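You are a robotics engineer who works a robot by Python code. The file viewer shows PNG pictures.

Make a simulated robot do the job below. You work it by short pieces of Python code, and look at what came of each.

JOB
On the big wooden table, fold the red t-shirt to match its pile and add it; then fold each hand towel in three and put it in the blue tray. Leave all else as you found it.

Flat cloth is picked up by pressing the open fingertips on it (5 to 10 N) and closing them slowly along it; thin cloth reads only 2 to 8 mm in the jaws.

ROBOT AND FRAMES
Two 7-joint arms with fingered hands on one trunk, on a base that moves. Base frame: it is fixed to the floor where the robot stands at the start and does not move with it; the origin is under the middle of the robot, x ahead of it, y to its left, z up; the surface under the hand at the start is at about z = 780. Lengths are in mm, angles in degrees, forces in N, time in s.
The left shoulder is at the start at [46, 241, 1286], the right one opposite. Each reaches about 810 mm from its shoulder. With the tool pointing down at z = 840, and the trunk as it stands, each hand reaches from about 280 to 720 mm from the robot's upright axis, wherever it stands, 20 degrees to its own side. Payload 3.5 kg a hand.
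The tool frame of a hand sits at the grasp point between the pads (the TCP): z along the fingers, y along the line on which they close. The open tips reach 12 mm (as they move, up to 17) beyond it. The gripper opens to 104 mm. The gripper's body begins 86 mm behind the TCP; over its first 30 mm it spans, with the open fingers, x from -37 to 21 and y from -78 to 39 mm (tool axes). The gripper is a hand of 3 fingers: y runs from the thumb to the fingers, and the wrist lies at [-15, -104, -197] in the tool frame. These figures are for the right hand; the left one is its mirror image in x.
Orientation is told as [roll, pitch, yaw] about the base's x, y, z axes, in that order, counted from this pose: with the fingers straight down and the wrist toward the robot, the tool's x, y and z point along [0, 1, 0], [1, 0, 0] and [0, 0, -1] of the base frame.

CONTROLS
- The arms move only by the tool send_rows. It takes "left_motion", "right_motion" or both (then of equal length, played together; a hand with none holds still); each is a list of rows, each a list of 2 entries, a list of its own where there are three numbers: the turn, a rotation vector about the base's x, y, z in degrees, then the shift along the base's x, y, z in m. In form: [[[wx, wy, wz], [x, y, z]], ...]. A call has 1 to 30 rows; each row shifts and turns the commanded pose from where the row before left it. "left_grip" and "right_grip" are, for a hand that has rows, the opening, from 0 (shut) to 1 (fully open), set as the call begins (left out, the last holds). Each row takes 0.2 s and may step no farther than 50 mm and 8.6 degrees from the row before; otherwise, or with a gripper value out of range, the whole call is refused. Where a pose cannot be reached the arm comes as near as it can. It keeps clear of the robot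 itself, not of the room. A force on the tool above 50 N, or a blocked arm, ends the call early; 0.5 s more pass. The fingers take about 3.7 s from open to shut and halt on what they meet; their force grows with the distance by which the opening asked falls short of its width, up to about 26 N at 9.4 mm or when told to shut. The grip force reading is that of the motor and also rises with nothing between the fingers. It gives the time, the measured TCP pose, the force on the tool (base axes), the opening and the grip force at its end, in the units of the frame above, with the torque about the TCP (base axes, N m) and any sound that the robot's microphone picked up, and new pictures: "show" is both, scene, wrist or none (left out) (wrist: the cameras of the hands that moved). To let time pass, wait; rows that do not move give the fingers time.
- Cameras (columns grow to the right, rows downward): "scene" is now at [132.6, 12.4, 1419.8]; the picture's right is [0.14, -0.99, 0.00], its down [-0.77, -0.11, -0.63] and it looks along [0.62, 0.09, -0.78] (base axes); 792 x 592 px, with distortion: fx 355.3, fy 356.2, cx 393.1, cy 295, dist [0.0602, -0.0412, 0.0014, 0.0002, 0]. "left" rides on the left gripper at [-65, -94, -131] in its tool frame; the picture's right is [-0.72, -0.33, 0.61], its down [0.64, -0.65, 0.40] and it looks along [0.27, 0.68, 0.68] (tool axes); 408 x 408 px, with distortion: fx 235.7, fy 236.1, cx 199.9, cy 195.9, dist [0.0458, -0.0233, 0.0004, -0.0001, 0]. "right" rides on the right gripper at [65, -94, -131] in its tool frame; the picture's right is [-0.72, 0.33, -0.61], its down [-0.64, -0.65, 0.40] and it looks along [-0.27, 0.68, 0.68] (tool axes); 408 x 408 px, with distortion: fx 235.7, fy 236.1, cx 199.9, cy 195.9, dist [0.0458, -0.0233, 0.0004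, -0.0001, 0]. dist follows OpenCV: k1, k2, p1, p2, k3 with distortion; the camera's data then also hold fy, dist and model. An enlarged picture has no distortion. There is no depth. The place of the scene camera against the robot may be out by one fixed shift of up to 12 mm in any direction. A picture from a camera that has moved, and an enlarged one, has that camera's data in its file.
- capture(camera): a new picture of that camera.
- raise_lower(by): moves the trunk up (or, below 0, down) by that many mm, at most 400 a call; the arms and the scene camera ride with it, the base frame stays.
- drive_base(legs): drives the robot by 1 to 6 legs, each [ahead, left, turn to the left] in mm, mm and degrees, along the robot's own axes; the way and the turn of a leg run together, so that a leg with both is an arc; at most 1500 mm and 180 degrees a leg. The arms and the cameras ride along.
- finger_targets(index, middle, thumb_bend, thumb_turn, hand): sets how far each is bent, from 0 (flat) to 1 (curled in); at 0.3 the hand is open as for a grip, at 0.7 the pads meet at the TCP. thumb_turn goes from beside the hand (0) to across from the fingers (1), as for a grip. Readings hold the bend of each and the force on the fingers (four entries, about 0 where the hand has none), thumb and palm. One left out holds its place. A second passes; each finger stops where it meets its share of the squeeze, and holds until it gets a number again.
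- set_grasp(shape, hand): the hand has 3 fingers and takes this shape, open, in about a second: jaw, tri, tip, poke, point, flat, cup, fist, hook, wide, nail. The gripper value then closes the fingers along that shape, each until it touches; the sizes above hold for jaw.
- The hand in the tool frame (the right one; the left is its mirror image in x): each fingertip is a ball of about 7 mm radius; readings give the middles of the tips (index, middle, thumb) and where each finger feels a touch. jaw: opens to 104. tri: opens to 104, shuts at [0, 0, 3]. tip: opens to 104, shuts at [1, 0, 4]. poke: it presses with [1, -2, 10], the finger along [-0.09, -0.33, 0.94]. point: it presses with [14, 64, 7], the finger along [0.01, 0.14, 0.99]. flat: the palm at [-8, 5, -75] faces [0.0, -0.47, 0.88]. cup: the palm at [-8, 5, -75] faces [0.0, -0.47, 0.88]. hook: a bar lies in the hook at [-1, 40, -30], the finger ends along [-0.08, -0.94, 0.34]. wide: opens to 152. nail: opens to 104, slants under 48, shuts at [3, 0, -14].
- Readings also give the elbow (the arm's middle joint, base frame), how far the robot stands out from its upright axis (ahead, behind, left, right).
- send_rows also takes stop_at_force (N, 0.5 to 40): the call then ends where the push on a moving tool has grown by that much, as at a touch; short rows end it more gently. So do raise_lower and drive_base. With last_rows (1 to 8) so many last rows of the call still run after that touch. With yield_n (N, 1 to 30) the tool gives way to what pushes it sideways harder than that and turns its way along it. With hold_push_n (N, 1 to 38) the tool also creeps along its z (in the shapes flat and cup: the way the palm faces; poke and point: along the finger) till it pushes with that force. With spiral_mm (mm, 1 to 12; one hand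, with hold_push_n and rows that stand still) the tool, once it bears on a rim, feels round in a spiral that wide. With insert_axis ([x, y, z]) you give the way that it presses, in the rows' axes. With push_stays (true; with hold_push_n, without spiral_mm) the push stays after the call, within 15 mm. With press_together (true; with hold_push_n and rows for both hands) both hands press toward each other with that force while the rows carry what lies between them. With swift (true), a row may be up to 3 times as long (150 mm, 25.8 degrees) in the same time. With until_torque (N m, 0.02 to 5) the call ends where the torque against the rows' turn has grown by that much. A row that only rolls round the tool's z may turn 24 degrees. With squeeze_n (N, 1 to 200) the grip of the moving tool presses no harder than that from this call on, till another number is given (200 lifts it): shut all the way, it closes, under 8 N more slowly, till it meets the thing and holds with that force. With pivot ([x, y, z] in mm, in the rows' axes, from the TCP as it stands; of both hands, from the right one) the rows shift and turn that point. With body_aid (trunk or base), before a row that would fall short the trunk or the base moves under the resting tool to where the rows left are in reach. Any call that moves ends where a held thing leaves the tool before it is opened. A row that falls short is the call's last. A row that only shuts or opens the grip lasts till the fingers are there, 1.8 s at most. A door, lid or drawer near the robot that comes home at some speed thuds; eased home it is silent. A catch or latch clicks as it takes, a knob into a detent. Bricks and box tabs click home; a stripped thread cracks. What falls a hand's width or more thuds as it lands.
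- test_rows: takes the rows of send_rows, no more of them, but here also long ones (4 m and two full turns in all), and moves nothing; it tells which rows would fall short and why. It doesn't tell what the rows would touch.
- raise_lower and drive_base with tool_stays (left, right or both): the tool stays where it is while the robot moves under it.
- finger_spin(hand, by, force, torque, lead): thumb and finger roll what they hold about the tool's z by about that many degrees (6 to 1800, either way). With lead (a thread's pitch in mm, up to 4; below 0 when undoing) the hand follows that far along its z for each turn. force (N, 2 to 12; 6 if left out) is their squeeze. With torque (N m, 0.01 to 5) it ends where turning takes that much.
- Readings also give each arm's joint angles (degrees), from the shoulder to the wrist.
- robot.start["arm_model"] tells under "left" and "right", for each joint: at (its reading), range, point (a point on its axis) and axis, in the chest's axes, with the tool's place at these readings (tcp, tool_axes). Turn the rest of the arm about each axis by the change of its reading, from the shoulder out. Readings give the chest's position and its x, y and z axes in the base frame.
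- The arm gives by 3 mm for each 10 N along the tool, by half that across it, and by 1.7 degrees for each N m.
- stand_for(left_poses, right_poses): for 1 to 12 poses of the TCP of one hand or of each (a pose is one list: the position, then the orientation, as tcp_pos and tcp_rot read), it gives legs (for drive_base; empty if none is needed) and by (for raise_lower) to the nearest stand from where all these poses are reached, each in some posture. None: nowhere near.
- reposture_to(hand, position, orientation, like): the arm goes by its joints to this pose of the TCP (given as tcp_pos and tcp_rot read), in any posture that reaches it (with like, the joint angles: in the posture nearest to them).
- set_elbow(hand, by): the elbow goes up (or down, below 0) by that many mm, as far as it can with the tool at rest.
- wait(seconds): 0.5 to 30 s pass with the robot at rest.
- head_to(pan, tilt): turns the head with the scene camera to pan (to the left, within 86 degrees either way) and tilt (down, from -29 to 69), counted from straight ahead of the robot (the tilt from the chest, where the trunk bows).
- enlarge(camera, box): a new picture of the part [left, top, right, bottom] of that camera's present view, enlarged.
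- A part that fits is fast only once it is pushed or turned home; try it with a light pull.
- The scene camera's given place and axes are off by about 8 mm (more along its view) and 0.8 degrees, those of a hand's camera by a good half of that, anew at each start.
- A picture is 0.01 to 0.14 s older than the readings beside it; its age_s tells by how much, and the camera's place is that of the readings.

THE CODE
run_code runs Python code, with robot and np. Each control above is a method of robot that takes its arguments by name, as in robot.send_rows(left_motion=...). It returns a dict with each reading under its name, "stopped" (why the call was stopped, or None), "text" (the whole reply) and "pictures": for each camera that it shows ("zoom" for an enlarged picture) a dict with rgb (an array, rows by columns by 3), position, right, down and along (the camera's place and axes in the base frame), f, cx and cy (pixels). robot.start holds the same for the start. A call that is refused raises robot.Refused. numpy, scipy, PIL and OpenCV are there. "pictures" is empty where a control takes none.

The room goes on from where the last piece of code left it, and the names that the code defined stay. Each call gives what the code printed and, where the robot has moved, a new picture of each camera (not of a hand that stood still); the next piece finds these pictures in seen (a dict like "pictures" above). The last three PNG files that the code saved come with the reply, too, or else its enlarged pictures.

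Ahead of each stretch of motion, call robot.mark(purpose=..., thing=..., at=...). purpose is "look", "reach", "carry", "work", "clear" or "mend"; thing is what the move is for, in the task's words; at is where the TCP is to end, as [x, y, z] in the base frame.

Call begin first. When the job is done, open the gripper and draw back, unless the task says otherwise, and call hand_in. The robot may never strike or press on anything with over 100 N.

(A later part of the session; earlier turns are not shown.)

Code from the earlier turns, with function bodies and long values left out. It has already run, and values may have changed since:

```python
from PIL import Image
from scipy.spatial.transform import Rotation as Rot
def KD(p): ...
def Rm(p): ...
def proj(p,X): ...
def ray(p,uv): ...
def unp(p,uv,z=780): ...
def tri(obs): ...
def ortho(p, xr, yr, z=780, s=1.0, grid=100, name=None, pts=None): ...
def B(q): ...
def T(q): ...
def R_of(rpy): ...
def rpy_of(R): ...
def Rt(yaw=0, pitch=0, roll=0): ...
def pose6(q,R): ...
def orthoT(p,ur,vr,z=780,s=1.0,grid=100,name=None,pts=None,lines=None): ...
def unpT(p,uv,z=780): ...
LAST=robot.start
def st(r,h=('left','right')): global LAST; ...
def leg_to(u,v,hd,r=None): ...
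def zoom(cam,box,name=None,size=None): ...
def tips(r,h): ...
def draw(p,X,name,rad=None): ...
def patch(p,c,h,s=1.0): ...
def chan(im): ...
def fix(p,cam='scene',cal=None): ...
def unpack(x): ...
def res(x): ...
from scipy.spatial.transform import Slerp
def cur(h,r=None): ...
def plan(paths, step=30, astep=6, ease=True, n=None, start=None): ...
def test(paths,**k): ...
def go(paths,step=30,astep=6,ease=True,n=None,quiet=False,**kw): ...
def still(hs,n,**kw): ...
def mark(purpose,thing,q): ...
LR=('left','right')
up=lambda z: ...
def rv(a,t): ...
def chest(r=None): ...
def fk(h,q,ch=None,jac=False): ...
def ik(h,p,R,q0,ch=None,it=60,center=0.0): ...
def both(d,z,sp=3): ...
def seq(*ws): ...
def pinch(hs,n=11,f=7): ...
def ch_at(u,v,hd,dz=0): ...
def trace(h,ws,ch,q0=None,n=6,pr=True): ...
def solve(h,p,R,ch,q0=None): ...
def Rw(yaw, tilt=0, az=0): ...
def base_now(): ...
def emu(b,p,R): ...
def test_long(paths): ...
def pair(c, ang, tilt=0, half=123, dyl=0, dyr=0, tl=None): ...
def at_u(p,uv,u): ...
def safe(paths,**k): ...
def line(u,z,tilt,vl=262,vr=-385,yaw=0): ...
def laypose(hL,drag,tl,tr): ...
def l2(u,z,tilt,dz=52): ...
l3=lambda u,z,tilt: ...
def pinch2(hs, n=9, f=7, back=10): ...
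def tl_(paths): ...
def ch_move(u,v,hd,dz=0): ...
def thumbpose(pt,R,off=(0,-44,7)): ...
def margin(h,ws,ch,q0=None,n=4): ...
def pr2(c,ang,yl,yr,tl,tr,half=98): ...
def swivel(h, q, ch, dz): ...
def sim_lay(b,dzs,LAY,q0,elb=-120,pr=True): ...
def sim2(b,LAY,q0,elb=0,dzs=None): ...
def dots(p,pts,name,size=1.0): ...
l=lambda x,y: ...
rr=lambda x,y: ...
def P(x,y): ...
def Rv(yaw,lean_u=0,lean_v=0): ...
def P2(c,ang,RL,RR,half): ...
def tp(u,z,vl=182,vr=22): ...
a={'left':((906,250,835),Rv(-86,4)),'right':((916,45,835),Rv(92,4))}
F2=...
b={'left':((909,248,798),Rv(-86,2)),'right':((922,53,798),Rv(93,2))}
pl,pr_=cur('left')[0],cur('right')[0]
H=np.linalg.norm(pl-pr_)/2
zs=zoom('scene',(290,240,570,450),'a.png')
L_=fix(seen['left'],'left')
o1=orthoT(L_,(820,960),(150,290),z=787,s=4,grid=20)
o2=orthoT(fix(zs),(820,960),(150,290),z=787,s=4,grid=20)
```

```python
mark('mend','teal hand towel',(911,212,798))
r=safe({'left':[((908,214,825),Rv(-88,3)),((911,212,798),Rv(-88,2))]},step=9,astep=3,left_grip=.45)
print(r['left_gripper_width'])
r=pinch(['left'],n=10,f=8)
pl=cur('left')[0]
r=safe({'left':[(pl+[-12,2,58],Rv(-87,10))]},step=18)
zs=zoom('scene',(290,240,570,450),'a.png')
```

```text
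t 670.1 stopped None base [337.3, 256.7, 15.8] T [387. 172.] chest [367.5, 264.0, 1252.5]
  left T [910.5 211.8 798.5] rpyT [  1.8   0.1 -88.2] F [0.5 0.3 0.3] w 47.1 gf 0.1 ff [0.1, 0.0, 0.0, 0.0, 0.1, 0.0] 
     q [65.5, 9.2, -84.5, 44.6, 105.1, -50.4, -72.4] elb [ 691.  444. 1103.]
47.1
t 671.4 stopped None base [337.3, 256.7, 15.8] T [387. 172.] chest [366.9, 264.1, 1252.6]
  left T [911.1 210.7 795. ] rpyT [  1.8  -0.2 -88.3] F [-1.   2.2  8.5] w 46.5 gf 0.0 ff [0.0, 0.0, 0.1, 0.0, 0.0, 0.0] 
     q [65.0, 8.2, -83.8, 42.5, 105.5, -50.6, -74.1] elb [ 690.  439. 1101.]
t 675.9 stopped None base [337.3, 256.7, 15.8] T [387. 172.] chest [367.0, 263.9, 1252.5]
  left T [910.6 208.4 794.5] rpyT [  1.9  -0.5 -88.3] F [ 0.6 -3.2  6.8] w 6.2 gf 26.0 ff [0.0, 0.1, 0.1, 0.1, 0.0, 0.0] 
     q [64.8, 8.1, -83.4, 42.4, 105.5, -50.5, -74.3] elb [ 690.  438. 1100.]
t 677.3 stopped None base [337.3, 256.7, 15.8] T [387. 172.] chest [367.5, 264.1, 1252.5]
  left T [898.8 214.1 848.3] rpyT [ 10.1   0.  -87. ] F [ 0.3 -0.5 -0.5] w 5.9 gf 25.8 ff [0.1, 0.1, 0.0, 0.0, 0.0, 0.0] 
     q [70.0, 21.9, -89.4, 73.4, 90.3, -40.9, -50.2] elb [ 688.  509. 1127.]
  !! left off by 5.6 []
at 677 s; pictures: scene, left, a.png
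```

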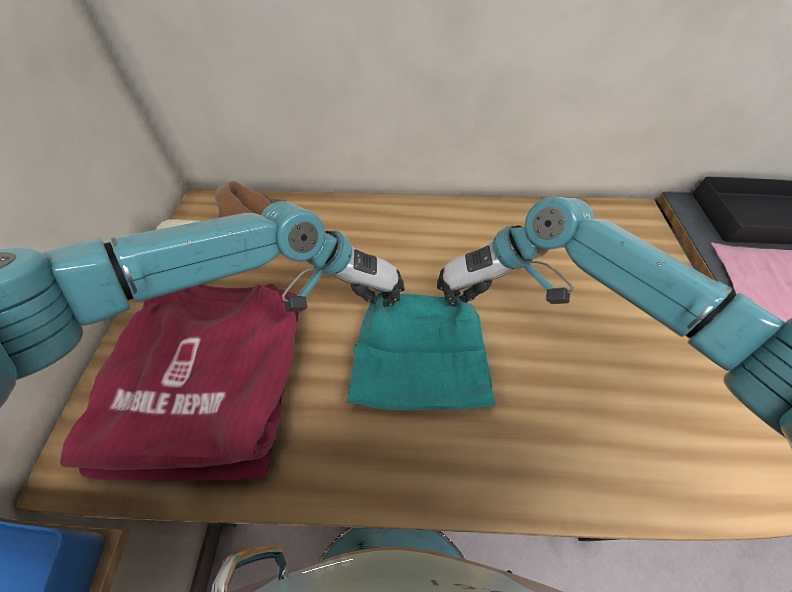

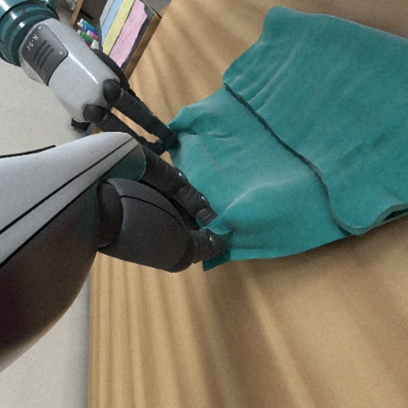

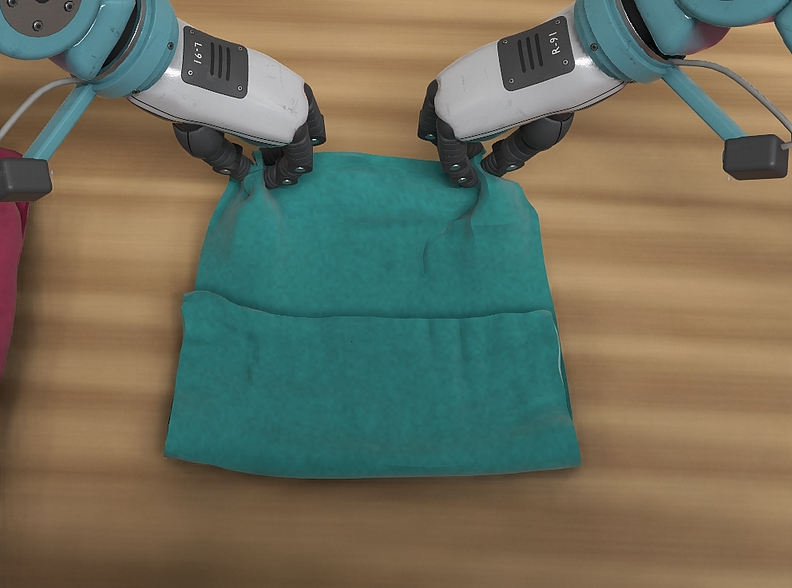

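```python
S_=fix(zs)
print([unpT(S_,uv,790)[0][:2] for uv in [(165,458),(370,478),(580,466)]],[unpT(S_,uv,795)[0][:2] for uv in [(185,294),(370,318),(550,311)]])
H=75
F2=[P2((845,136,895),1.5,Rv(-88,18),Rv(92,18),H),P2((780,132,875),1.5,Rv(-88,28),Rv(92,28),H),P2((748,130,828),1.5,Rv(-88,36),Rv(92,36),H)]
print(tl_(seq(*F2)))
for h in LR: trace(h,[w[h] for w in F2],chest())
```

```text
[array([730.8, 255.4]), array([722.2, 134.1]), array([732.6,   9.8])] [array([836.7, 252.5]), array([822.9, 132.6]), array([831. ,  16.8])]
every row is in reach
    left [843. 211. 895.] err 0 q [ 68.  32. -87. 102.  64. -42. -26.] elb [ 664.  561. 1130.]
    left [778. 207. 875.] err 0 q [ 53.  37. -83. 118.  30. -47. -11.] elb [ 615.  579. 1078.]
    left [746. 205. 828.] err 0 q [ 36.  36. -81. 118.   7. -43. -10.] elb [ 559.  576. 1031.]
    right [847.  61. 895.] err 0 q [ 46.  44. -58. 107.  69. -56. -48.] elb [ 620. -254. 1085.]
    right [782.  57. 875.] err 0 q [ 32.  52. -58. 124.  45. -46. -37.] elb [ 562. -286. 1074.]
    right [750.  55. 828.] err 0 q [ 16.  52. -57. 124.  22. -36. -34.] elb [ 512. -287. 1052.]
at 677 s; pictures: scene
```

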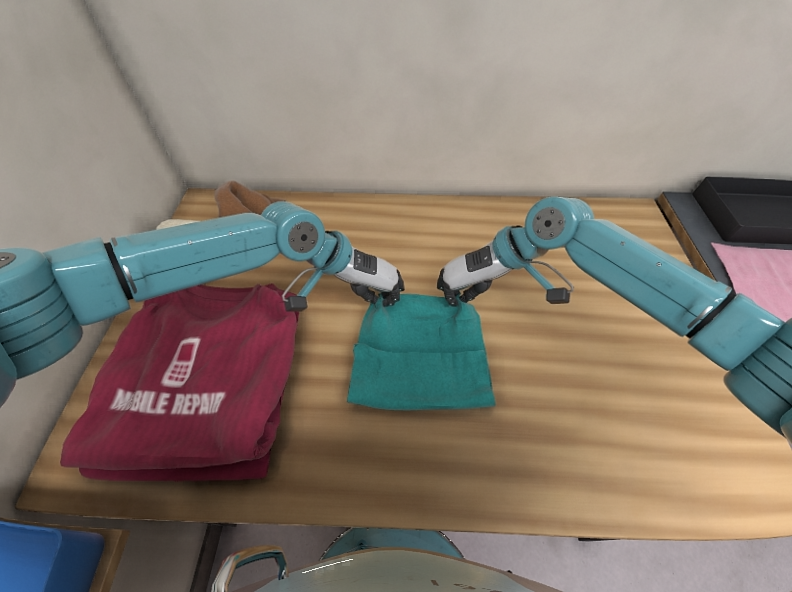

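```python
F2=[P2((856,136,876),1.5,Rv(-88,18),Rv(92,18),H),P2((800,133,872),1.5,Rv(-88,28),Rv(92,28),H),P2((760,131,830),1.5,Rv(-88,38),Rv(92,38),H)]
r=safe(seq(*F2),step=15,astep=4)
zs=zoom('scene',(290,280,570,490),'a.png')
o1=orthoT(fix(zs),(660,900),(-30,310),z=800,s=2.4,grid=50,name='o.png')
```

```text
t 680.3 stopped None base [337.3, 256.7, 15.8] T [387. 172.] chest [367.3, 263.9, 1252.8]
  left T [757.6 205.4 829.8] rpyT [ 37.9  -1.4 -88.3] F [-0.4 -0.7 -0.3] w 5.9 gf 25.9 ff [0.0, 0.0, 0.1, 0.0, 0.0, 0.1] 
     q [44.3, 36.8, -89.6, 116.9, 1.5, -41.5, -0.3] elb [ 585.  578. 1050.]
  right T [761.3  56.4 830. ] rpyT [-38.1   1.2  91.5] F [ 0.7  0.  -1.2] w 0.0 gf 26.3 ff [0.0, 0.0, 0.0, 0.0, 0.0, 0.1] 
     q [16.7, 50.9, -56.7, 123.0, 21.0, -35.3, -34.0] elb [ 513. -284. 1049.]
at 680 s; pictures: scene, right, left, a.png, o.png
```

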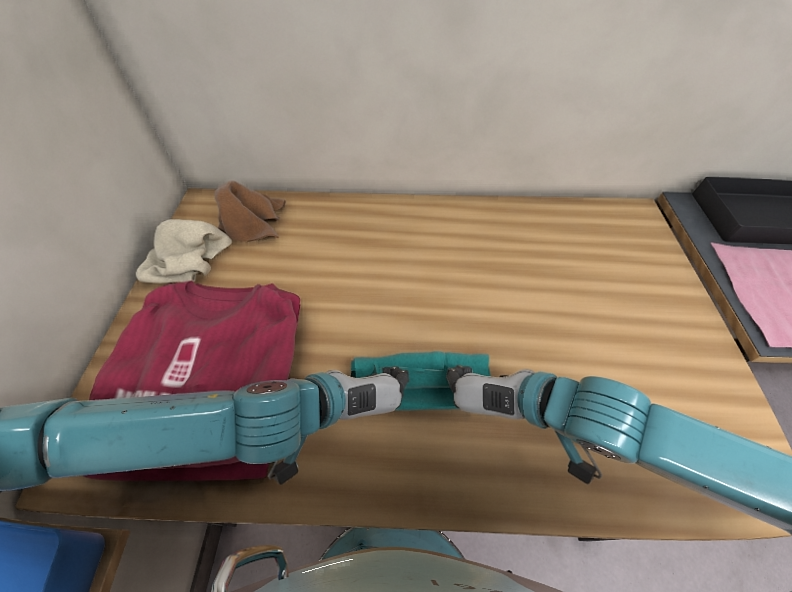

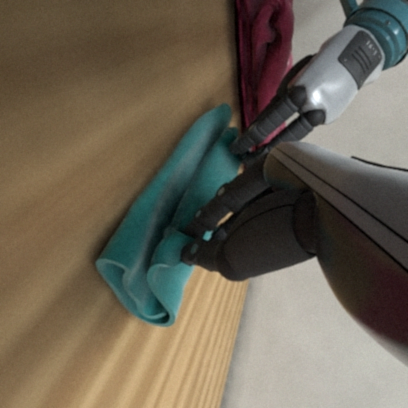

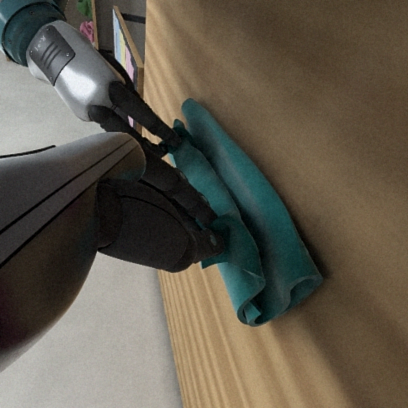

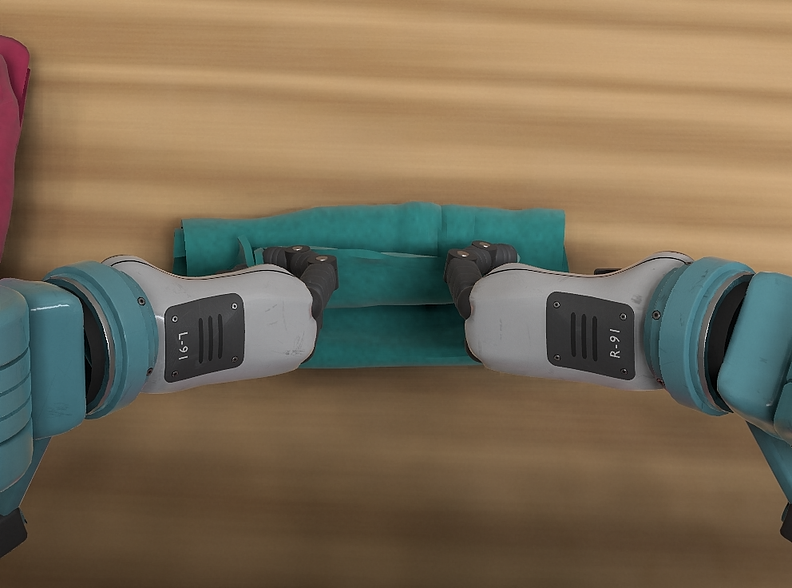

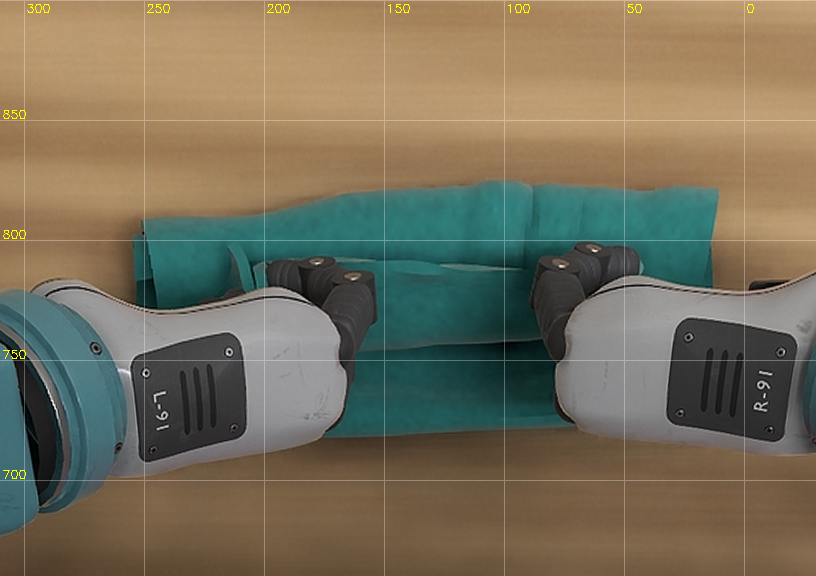

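```python
w=P2((757,131,832),1.5,Rv(-88,47),Rv(92,47),H)
q,e=trace('left',[w['left']],chest())
r=safe(seq(w),step=8,astep=4)
mark('clear','teal hand towel',(770,131,880))
r=still(LR,4,left_grip=.45,right_grip=.45)
r=safe(seq(P2((742,131,858),1.5,Rv(-86,38),Rv(90,38),H+3),P2((760,131,885),1.5,Rv(-50,8),Rv(54,8),H+6)),step=18,astep=7)
zs=zoom('scene',(290,280,570,490),'a.png')
o1=orthoT(fix(zs),(660,900),(-30,310),z=800,s=2.4,grid=50,name='o.png')
```

```text
left [755. 206. 832.] err 0 q [ 35.  37. -85. 117. -14. -41.  -2.] elb [ 551.  577. 1028.]
t 681.7 stopped None base [337.3, 256.7, 15.8] T [387. 172.] chest [367.5, 264.0, 1252.8]
  left T [755.8 206.1 832.2] rpyT [ 47.   -1.5 -88.7] F [-0.7 -0.8 -0.6] w 5.9 gf 25.8 ff [0.0, 0.0, 0.0, 0.1, 0.0, 0.0] 
     q [36.9, 37.1, -87.1, 117.5, -14.3, -41.3, 0.7] elb [ 558.  578. 1032.]
  right T [759.2  56.2 832.4] rpyT [-47.    1.3  91.5] F [ 0.7 -0.4 -0.9] w 0.0 gf 25.8 ff [0.0, 0.0, 0.0, 0.0, 0.0, 0.0] 
     q [7.5, 49.5, -52.1, 123.6, 6.0, -29.9, -32.7] elb [ 482. -281. 1039.]
t 683.4 stopped None base [337.3, 256.7, 15.8] T [387. 172.] chest [367.5, 264.0, 1252.8]
  left T [755.6 206.2 832. ] rpyT [ 46.9  -1.4 -88.6] F [-0.7  0.1 -0.6] w 47.1 gf 0.1 ff [0.0, 0.0, 0.1, 0.0, 0.0, 0.0] 
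     q [36.9, 37.1, -87.2, 117.5, -14.2, -41.4, 0.7] elb [ 558.  578. 1032.]
  right T [759.1  55.9 832.2] rpyT [-47.    1.3  91.5] F [ 0.5 -1.4 -1.3] w 46.8 gf 0.1 ff [0.0, 0.0, 0.1, 0.0, 0.0, 0.0] 
     q [7.5, 49.5, -52.1, 123.6, 6.0, -30.0, -32.7] elb [ 482. -281. 1039.]
t 685.8 stopped None base [337.3, 256.7, 15.8] T [387. 172.] chest [367.4, 264.1, 1252.5]
  left T [757.7 212.1 885. ] rpyT [  6.2  -5.5 -50. ] F [ 0.1  0.2 -0.2] w 47.1 gf 0.1 ff [0.1, 0.0, 0.0, 0.1, 0.0, 0.0] 
     q [41.1, 33.9, -70.8, 124.0, 21.4, -64.6, 27.1] elb [ 585.  566. 1041.]
  right T [762.2  50.1 884.9] rpyT [-6.4 -4.2 54.3] F [ 0.4  0.4 -0.9] w 46.8 gf 0.0 ff [0.0, 0.0, 0.1, 0.0, 0.0, 0.0] 
     q [16.0, 44.3, -38.7, 129.9, 34.4, -62.5, 1.6] elb [ 521. -263. 1030.]
at 686 s; pictures: scene, right, left, a.png, o.png
```

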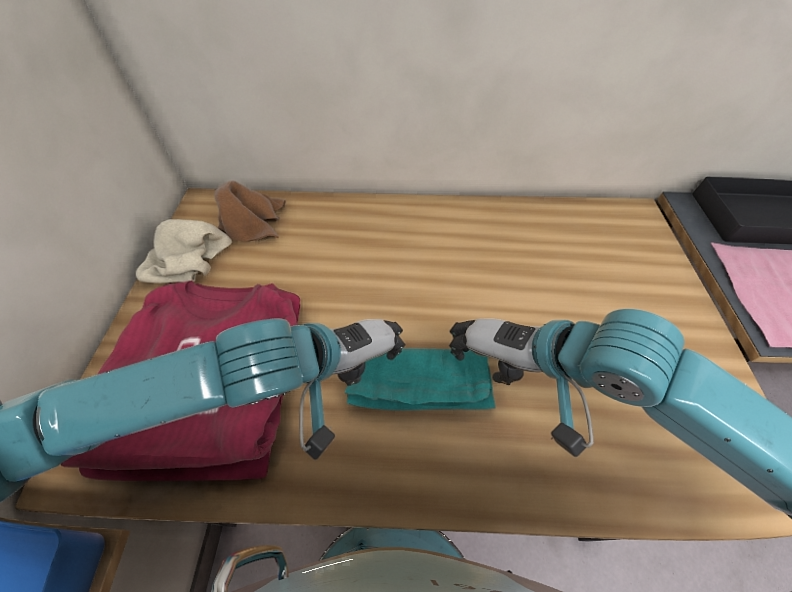

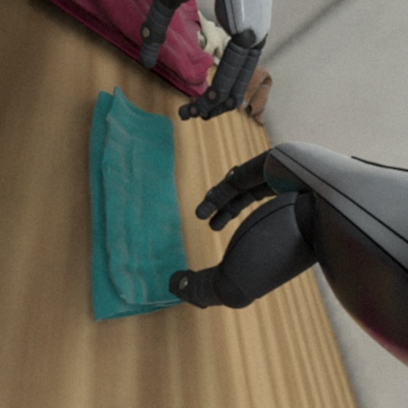

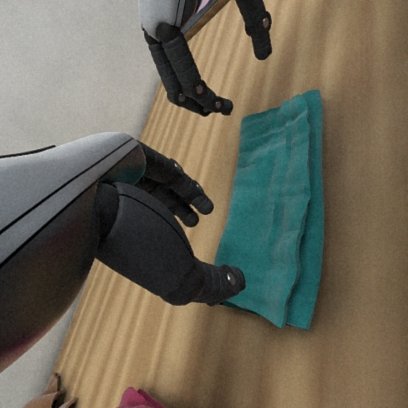

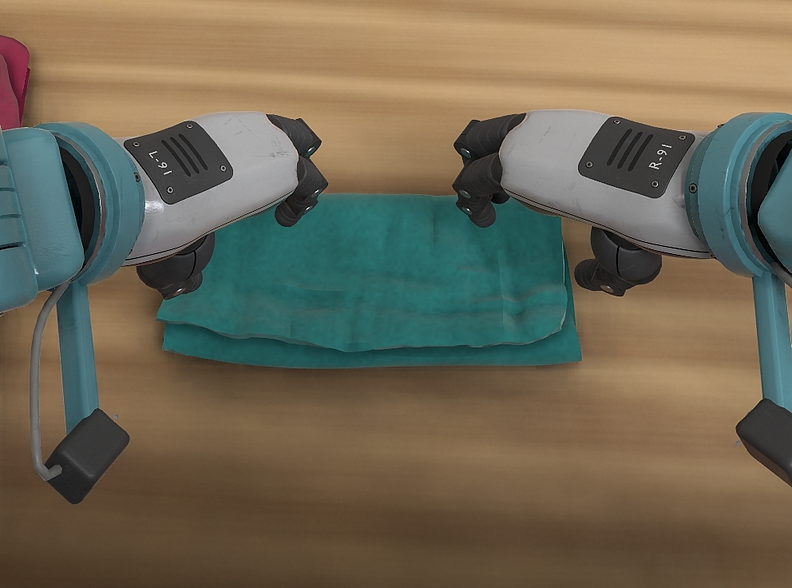

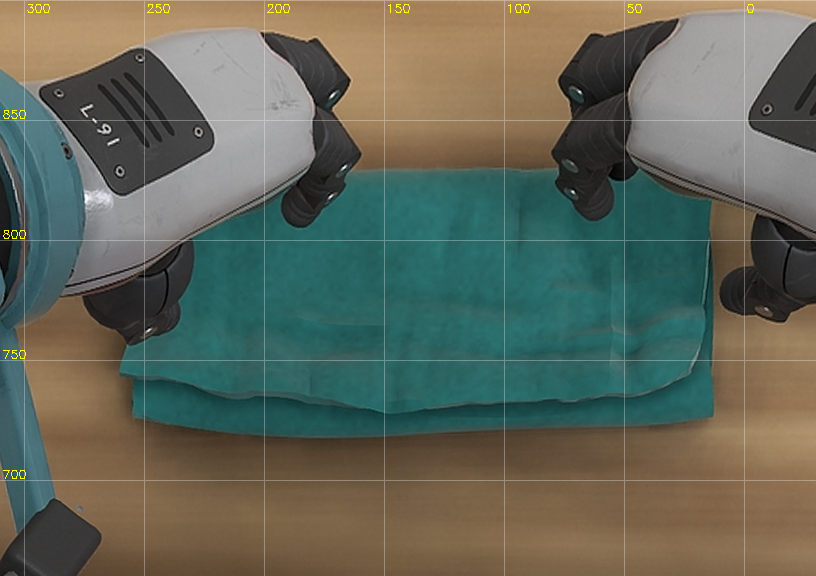

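```python
a={'left':((737,216,835),Rv(-14,4)),'right':((737,50,835),Rv(14,4))}
b={'left':((738,216,801),Rv(-14,4)),'right':((738,50,801),Rv(14,4))}
mark('reach','teal hand towel',(738,133,800))
r=safe(seq(a,b),step=16,astep=6,left_grip=.52,right_grip=.52)
print(T(tips(r,'left')),T(tips(r,'right')))
r=pinch2(LR,n=11,f=7,back=-8)
pl,pr_=cur('left')[0],cur('right')[0]; H=np.linalg.norm(pl-pr_)/2; print(H)
mark('carry','teal hand towel',(358,590,905))
r=safe({'left':[(pl+[15,1,75],Rv(-14,8))],'right':[(pr_+[15,-1,75],Rv(14,8))]},step=18)
zs=zoom('scene',(290,260,570,470),'a.png')
```

```text
t 688.4 stopped stopped in row 7 (left hand): the arm was blocked (forearm on something outside); the commanded pose is now the measured one base [337.3, 256.7, 15.8] T [387. 172.] chest [367.5, 263.5, 1252.7]
  left T [744.7 219.1 860.2] rpyT [  3.2  -4.5 -27.3] F [-0.1  0.2  0.5] w 52.4 gf 0.0 ff [0.1, 0.0, 0.0, 0.1, 0.0, 0.0] 
     q [32.8, 29.3, -70.9, 124.3, 3.4, -77.0, 48.2] elb [ 559.  543. 1010.]
  right T [740.2  49.5 860.1] rpyT [-2.9 -4.3 28.5] F [ 0.3 -0.3 -0.1] w 53.6 gf 0.0 ff [0.0, 0.0, 0.0, 0.0, 0.1, 0.0] 
     q [2.1, 34.0, -35.7, 133.5, 7.0, -70.6, 23.9] elb [ 463. -222.  991.]
  !! left off by 59.7 []
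  !! right off by 59.1 []
[[772.3110956  198.19478165 858.53885023]
 [779.90312725 213.04646412 859.36865935]
 [713.35922263 235.65675156 854.11759667]] [[767.34794646  70.80702727 857.8424935 ]
 [775.44423901  55.90657211 859.10601358]
 [709.58660142  32.93444437 854.36334361]]
t 689.7 stopped None base [337.4, 256.7, 15.8] T [387. 172.] chest [367.5, 264.0, 1253.0]
t 692.4 stopped None base [337.3, 256.7, 15.8] T [387. 172.] chest [367.4, 264.0, 1253.0]
  left T [753.5 215.7 843.5] rpyT [  3.1  -4.5 -27.3] F [0.  0.5 0.4] w 0.0 gf 2.9 ff [0.0, 0.0, 0.0, 0.1, 0.0, 0.1] 
     q [32.3, 28.3, -71.0, 120.0, 2.6, -73.6, 48.0] elb [ 558.  538. 1007.]
  right T [748.8  54.2 843.8] rpyT [-2.9 -4.3 28.5] F [-0.1 -0.1  0.3] w 0.0 gf 3.0 ff [0.0, 0.1, 0.0, 0.1, 0.0, 0.0] 
     q [2.7, 32.7, -36.5, 129.3, 6.3, -67.6, 23.3] elb [ 465. -215.  987.]
[[[-7.3, 2.7, 3.9], [11.2, 1.7, 4.7], [1.2, -3.4, 2.0]], [[6.1, 3.0, 3.6], [-10.9, 2.7, 2.2], [-0.6, -5.5, 2.5]]]
80.80103650325286
t 694.2 stopped None base [337.4, 256.7, 15.8] T [387. 172.] chest [367.5, 264.1, 1252.8]
  left T [768.5 217.  919.1] rpyT [  1.9  -7.6 -14. ] F [-0.2  1.  -0.1] w 0.0 gf 3.4 ff [0.0, 0.1, 0.0, 0.0, 0.0, 0.0] 
     q [34.8, 22.5, -65.8, 128.1, -0.4, -92.8, 54.4] elb [ 577.  511. 1005.]
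  right T [764.1  53.5 918.9] rpyT [-1.9 -7.8 14.2] F [ 0.2  0.3 -1. ] w 0.0 gf 2.7 ff [0.0, 0.0, 0.0, 0.0, 0.0, 0.0] 
     q [6.1, 24.4, -33.8, 139.3, -2.6, -86.5, 30.3] elb [ 479. -176.  970.]
at 694 s; hardest press of base, trunk or arm so far: 53 N; pictures: scene, right, left, a.png
```

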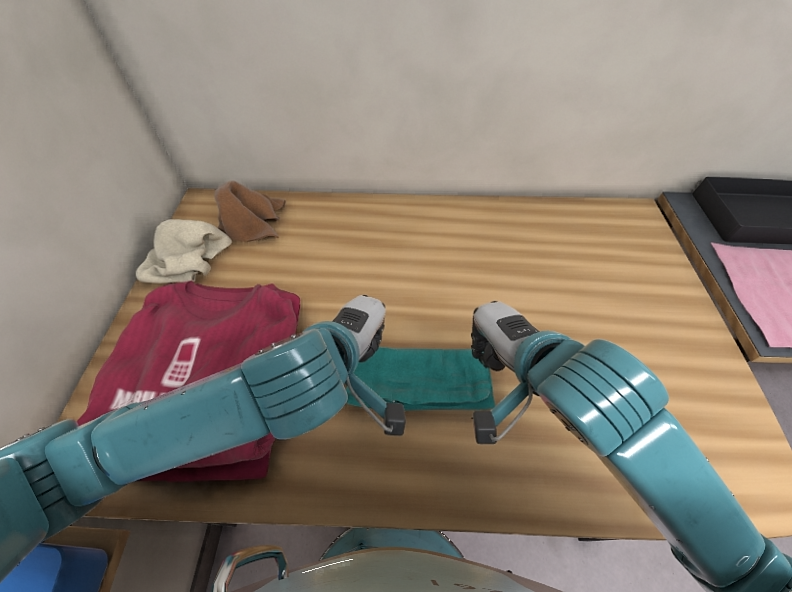

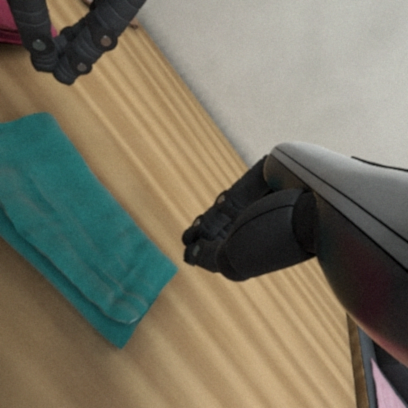

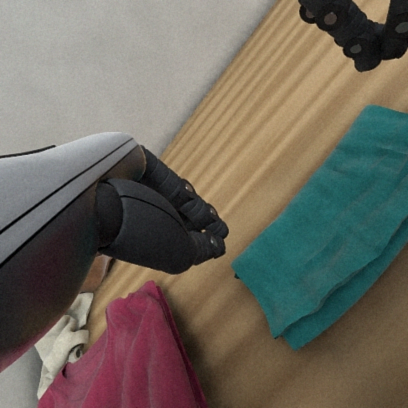

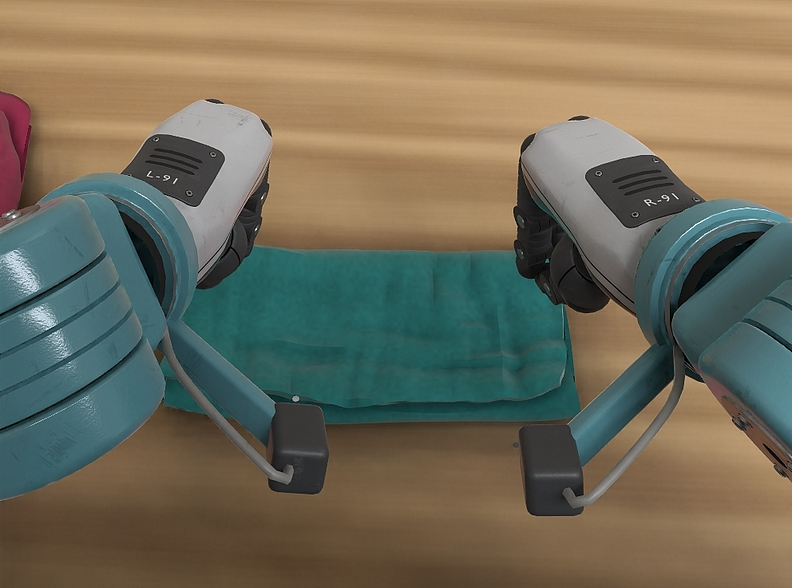

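```python
mark('mend','blue tray',cur('left')[0])
r=st(robot.set_elbow(hand='left',by=130),['left'])
r=robot.head_to(pan=70,tilt=55); st(r,[])
ps=r['pictures']['scene']
orthoT(fix(ps),(100,650),(400,760),z=950,s=1.6,grid=50,name='o.png')
```

```text
t 695.8 stopped None base [337.3, 256.7, 15.8] T [387. 172.] chest [367.4, 264.1, 1252.5]
  left T [768.8 217.3 919.1] rpyT [  2.1  -7.9 -14. ] F [0.4 0.2 0. ] w 0.0 gf 3.3 ff [0.0, 0.1, 0.0, 0.0, 0.1, 0.0] 
     q [72.8, 26.1, -102.7, 128.1, 15.1, -88.0, 91.3] elb [ 683.  531. 1136.]
t 697.6 stopped None base [337.3, 256.7, 15.8] T [387. 172.] chest [367.5, 264.0, 1252.6]
at 698 s; hardest press of base, trunk or arm so far: 53 N; pictures: scene, o.png
```

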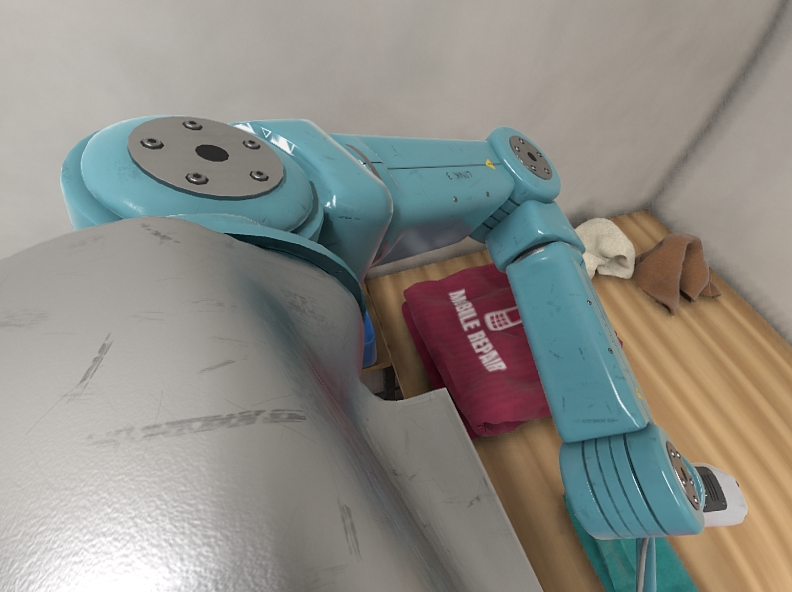

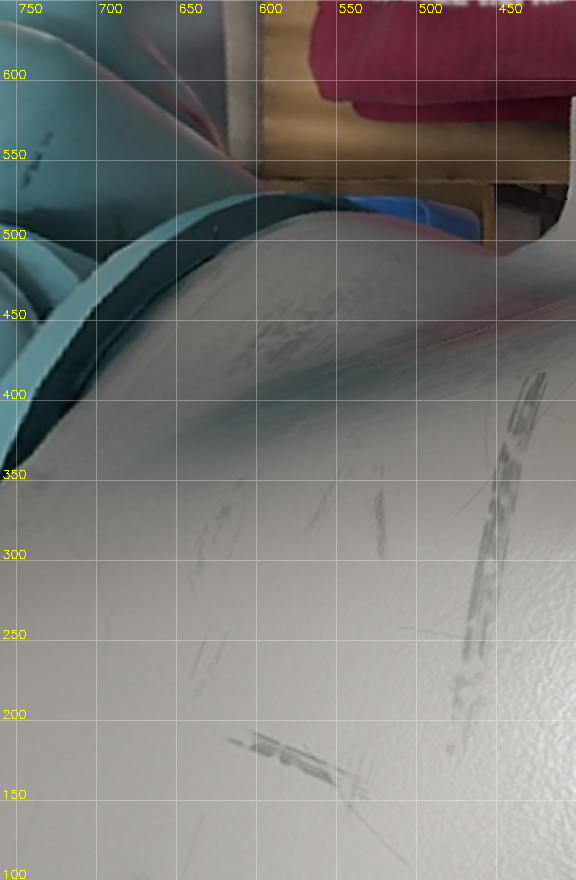

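```python
TRAY=[np.array([160,495,870.]),np.array([541,713,950.])]
def clearance(paths,n=4):
    worst=(999,None)
    for h,w in paths.items():
        q=np.array(LAST[h+'_joint angles'],float); ch=chest(); p0,R0_=cur(h)
        for p,R in w:
            R=R0_ if R is None else R; sl=Slerp([0,1],Rot.from_matrix([R0_,R]))
            for s in np.linspace(0,1,n+1)[1:]:
                q,e=ik(h,p0+(np.array(p,float)-p0)*s,sl(s).as_matrix(),q,ch,it=25,center=3); pts=fk(h,q,ch)[2]
                for A,Bq,r0,r1 in ((pts[1],pts[3],62,62),(pts[3],pts[5],62,48)):
                    for t in np.linspace(0,1,7):
                        x=A+(Bq-A)*t; rad=r0+(r1-r0)*t
                        for nm,d in (('tray',np.linalg.norm(np.maximum(0,np.maximum(TRAY[0]-x,x-TRAY[1])))),('wall',738-x[1]),('back',1285-x[0]),('pile',np.linalg.norm(np.maximum(0,np.maximum(np.array([610,352,780])-x,x-np.array([950,660,852]))))),('table',np.linalg.norm(np.maximum(0,np.maximum(np.array([558,-900,700])-x,x-np.array([1270,720,781])))))):
                            if d-rad<worst[0]: worst=(round(d-rad),h,nm,np.round(x))
            p0,R0_=np.array(p,float),R
    return worst
_safe0=safe if '_safe0' not in globals() else _safe0
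def safe(paths,minclear=18,**k):
    c=clearance(paths)
    if c[0]<minclear: raise RuntimeError('clearance %s'%(c,))
    r=_safe0(paths,**k)
    if r['stopped']: raise RuntimeError(r['stopped'])
    return r
def held(r,hs=LR): return all(r[h+'_grip_force']>8 for h in hs)
r=robot.head_to(pan=0,tilt=55); st(r,[])
a={'left':((737,216,840),Rv(-14,4)),'right':((737,50,840),Rv(14,4))}
b={'left':((738,216,801),Rv(-14,4)),'right':((738,50,801),Rv(14,4))}
print(clearance(seq(a,b)))
mark('mend','teal hand towel',(738,133,800))
r=safe(seq(a,b),step=13,astep=6,left_grip=.52,right_grip=.52)
print(T(tips(r,'left')),T(tips(r,'right')))
```

```text
t 699.4 stopped None base [337.3, 256.7, 15.8] T [387. 172.] chest [367.5, 264.0, 1252.6]
(69, 'left', 'tray', array([ 628.,  483., 1044.]))
t 702.2 stopped None base [337.3, 256.7, 15.8] T [387. 172.] chest [367.3, 264.0, 1252.4]
  left T [738.  215.8 801.2] rpyT [  1.   -4.  -14.2] F [-0.   0.8  1. ] w 53.0 gf 0.0 ff [0.0, 0.1, 0.1, 0.0, 0.0, 0.0] 
     q [60.5, 23.9, -110.6, 114.5, 2.8, -77.6, 95.9] elb [ 653.  521. 1078.]
  right T [737.8  49.6 801.2] rpyT [-1.2 -4.1 14.1] F [ 0.5  0.4 -0.1] w 53.9 gf 0.0 ff [0.0, 0.1, 0.0, 0.1, 0.0, 0.1] 
     q [-4.7, 26.3, -36.0, 123.9, -8.8, -65.3, 35.1] elb [ 428. -186.  973.]
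[[770.38953999 201.39537177 799.62444204]
 [774.13118845 218.51000061 799.1890728 ]
 [703.43092485 224.51406776 795.49530718]] [[769.57813101  63.76451204 798.61710335]
 [774.15911999  47.20420136 799.90963966]
 [703.75817672  40.76979391 795.2754636 ]]
at 702 s; hardest press of base, trunk or arm so far: 53 N; pictures: scene, right, left
```

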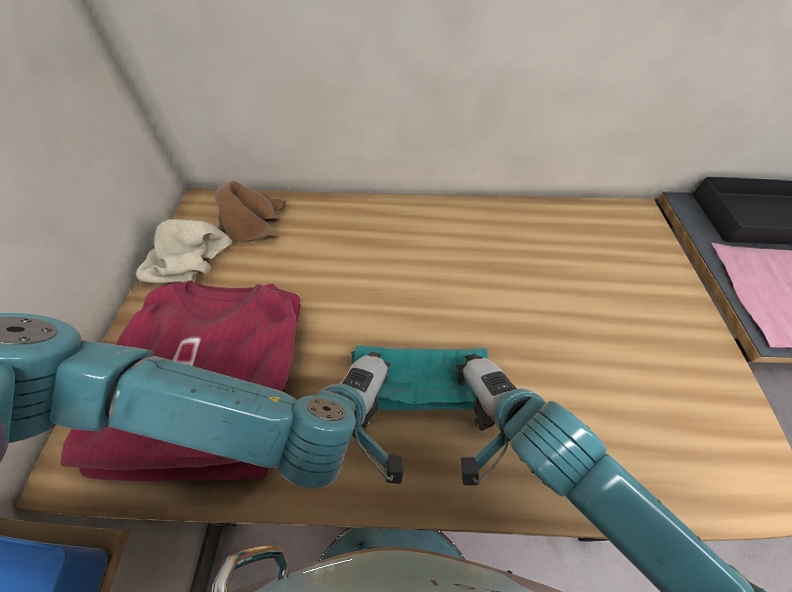

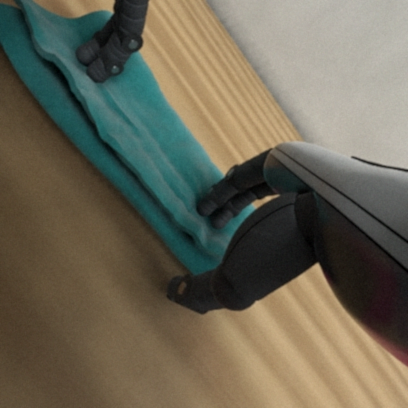

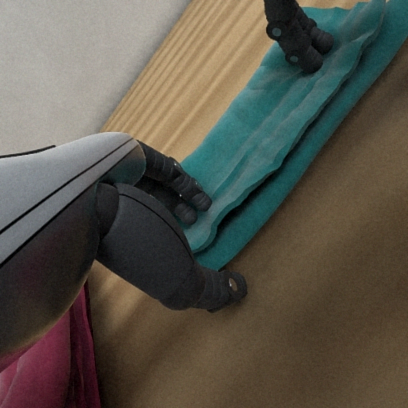

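```python
r=pinch2(LR,n=11,f=7,back=-12)
pl,pr_=cur('left')[0],cur('right')[0]; H=np.linalg.norm(pl-pr_)/2; print(H)
mark('carry','teal hand towel',(358,590,905))
r=safe({'left':[(pl+[22,3,90],Rv(-14,10))],'right':[(pr_+[22,-3,90],Rv(14,10))]},step=18)
zs=zoom('scene',(290,260,570,470),'a.png')
```

```text
t 703.5 stopped None base [337.3, 256.7, 15.8] T [387. 172.] chest [366.7, 263.9, 1252.5]
t 706.2 stopped None base [337.3, 256.7, 15.8] T [387. 172.] chest [366.8, 263.9, 1252.4]
  left T [750.4 212.5 798.4] rpyT [  0.9  -4.4 -14.2] F [0.7 0.5 6.6] w 7.4 gf 26.3 ff [0.0, 0.0, 0.0, 0.0, 0.0, 0.1] 
     q [60.5, 23.3, -109.7, 111.9, 3.3, -75.6, 95.0] elb [ 656.  517. 1078.]
  right T [750.7  53.6 798.2] rpyT [-1.1 -4.6 14.1] F [0.5 0.4 8. ] w 5.6 gf 4.0 ff [0.1, 0.1, 0.0, 0.0, 0.0, 0.0] 
     q [-2.7, 25.2, -36.0, 121.3, -8.2, -64.3, 34.6] elb [ 437. -180.  970.]
[[[-5.9, 10.3, 2.4], [11.8, 10.1, 2.6], [-1.5, -9.1, 1.7]], [[5.2, 17.5, 3.8], [-11.3, 14.0, 5.5], [0.1, -8.3, 4.0]]]
79.41116105435054
t 708.6 stopped None base [337.3, 256.7, 15.8] T [387. 172.] chest [367.8, 264.0, 1251.8]
  left T [771.7 216.  885.8] rpyT [  2.2  -9.1 -14.4] F [ 0.1 -2.2 -0.1] w 5.3 gf 26.6 ff [0.0, 0.1, 0.0, 0.0, 0.0, 0.1] 
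     q [68.7, 25.8, -105.2, 123.9, 8.5, -84.6, 91.8] elb [ 674.  530. 1116.]
  right T [771.3  50.6 884.2] rpyT [-2.3 -9.  13.9] F [ 0.4  2.6 -1.3] w 4.3 gf 26.3 ff [0.0, 0.0, 0.0, 0.0, 0.1, 0.1] 
     q [2.3, 25.1, -33.8, 133.9, -5.9, -77.2, 31.4] elb [ 462. -180.  969.]
  !! right off by 4.2 []
at 710 s; hardest press of base, trunk or arm so far: 53 N; pictures: scene, right, left, a.png
```

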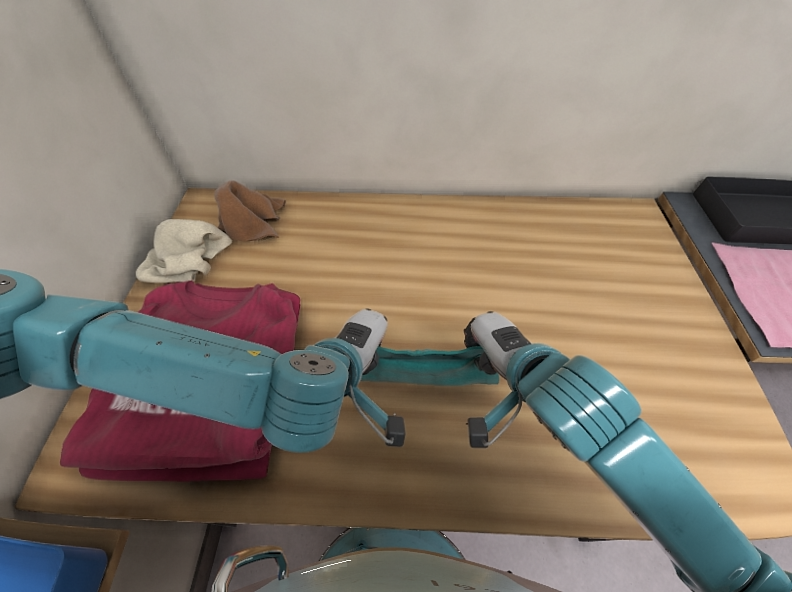

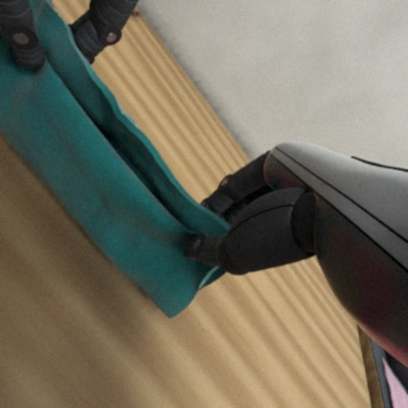

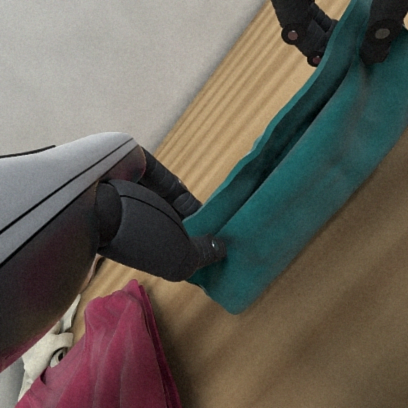

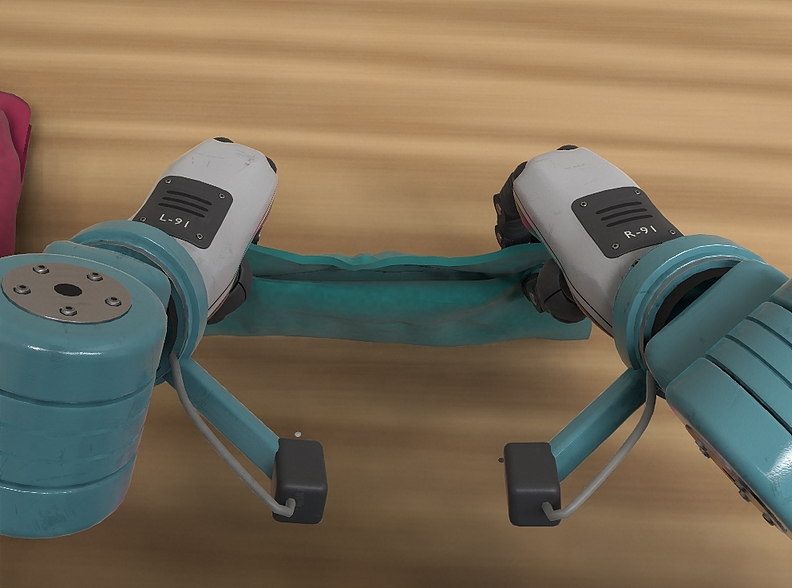

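```python
H=82
w=P2((812,168,1075),0,Rv(-14,6),Rv(14,6),H)
r=safe(seq(w),step=26,astep=4)
print(r['text'].split('\n')[-3:])
el=T(r['left_elbow']); print('elbow radius',np.hypot(el[0]-387,el[1]-172))
assert held(r) and el[2]>1080 and np.hypot(el[0]-387,el[1]-172)<485
r=st(robot.drive_base(legs=[leg_to(352,168,90)]))
ps=r['pictures']['scene']
orthoT(fix(ps),(100,650),(400,760),z=950,s=1.6,grid=50,name='o.png')
```

```text
t 712.9 stopped None base [337.3, 256.7, 15.8] T [387. 172.] chest [367.6, 263.8, 1252.7]
  left T [ 812.7  249.7 1075. ] rpyT [  1.6  -6.  -13.9] F [ 0.3 -1.2 -0.6] w 5.3 gf 26.4 ff [0.1, 0.0, 0.0, 0.0, 0.0, 0.1] 
     q [90.3, 33.6, -82.8, 131.0, 47.1, -89.6, 78.3] elb [ 689.  568. 1231.]
  right T [ 812.    85.4 1075.2] rpyT [-1.4 -5.8 14.3] F [ 0.3  1.9 -0.7] w 4.3 gf 26.3 ff [0.0, 0.0, 0.1, 0.0, 0.0, 0.1] 
     q [52.3, 23.4, -42.5, 136.1, 28.0, -115.1, 48.9] elb [ 674. -160. 1072.]
['head pan, tilt: [-0.1, 55.0]', 'hardest press of base, trunk or arm so far: 53 N', 'stops so far: 1']
elbow radius 497.8299157582884
Traceback (most recent call last):
  File "code179", line 6, in <module>
    assert held(r) and el[2]>1080 and np.hypot(el[0]-387,el[1]-172)<485
           ^^^^^^^^^^^^^^^^^^^^^^^^^^^^^^^^^^^^^^^^^^^^^^^^^^^^^^^^^^^^
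AssertionError
at 713 s; hardest press of base, trunk or arm so far: 53 N; pictures: scene, right, left
```

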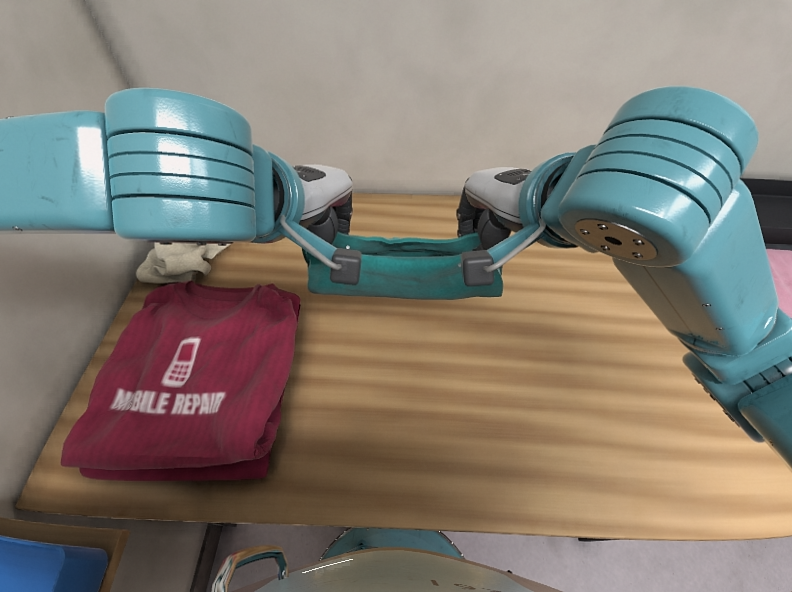

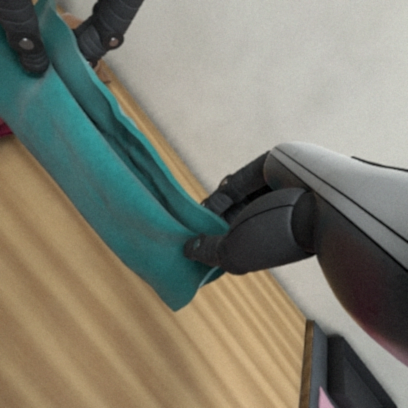

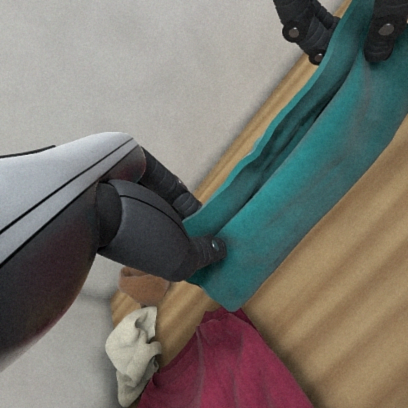

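```python
r=st(robot.drive_base(legs=[leg_to(348,100,90)]))
ps=r['pictures']['scene']
orthoT(fix(ps),(100,650),(400,760),z=950,s=1.6,grid=50,name='o.png')
```

```text
t 717.2 stopped None base [310.7, 176.3, 102.2] T [343. 100.] chest [305.1, 207.0, 1252.7]
  left T [ 290.2  529.2 1074.8] rpyT [ 1.7 -6.  72.8] F [0.  0.6 0.1] w 5.0 gf 26.0 ff [0.0, 0.0, 0.0, 0.1, 0.1, 0.1] 
     q [90.3, 33.6, -82.8, 131.1, 47.1, -89.7, 78.3] elb [ -34.  424. 1231.]
  right T [ 454.   519.4 1074.7] rpyT [ -1.3  -5.8 100.8] F [-0.9  0.4 -1.3] w 3.7 gf 26.0 ff [0.0, 0.1, 0.0, 0.0, 0.0, 0.0] 
     q [52.1, 23.3, -42.5, 136.0, 27.9, -115.0, 48.9] elb [ 691.  367. 1071.]
at 718 s; hardest press of base, trunk or arm so far: 53 N; pictures: scene, right, left, o.png
```

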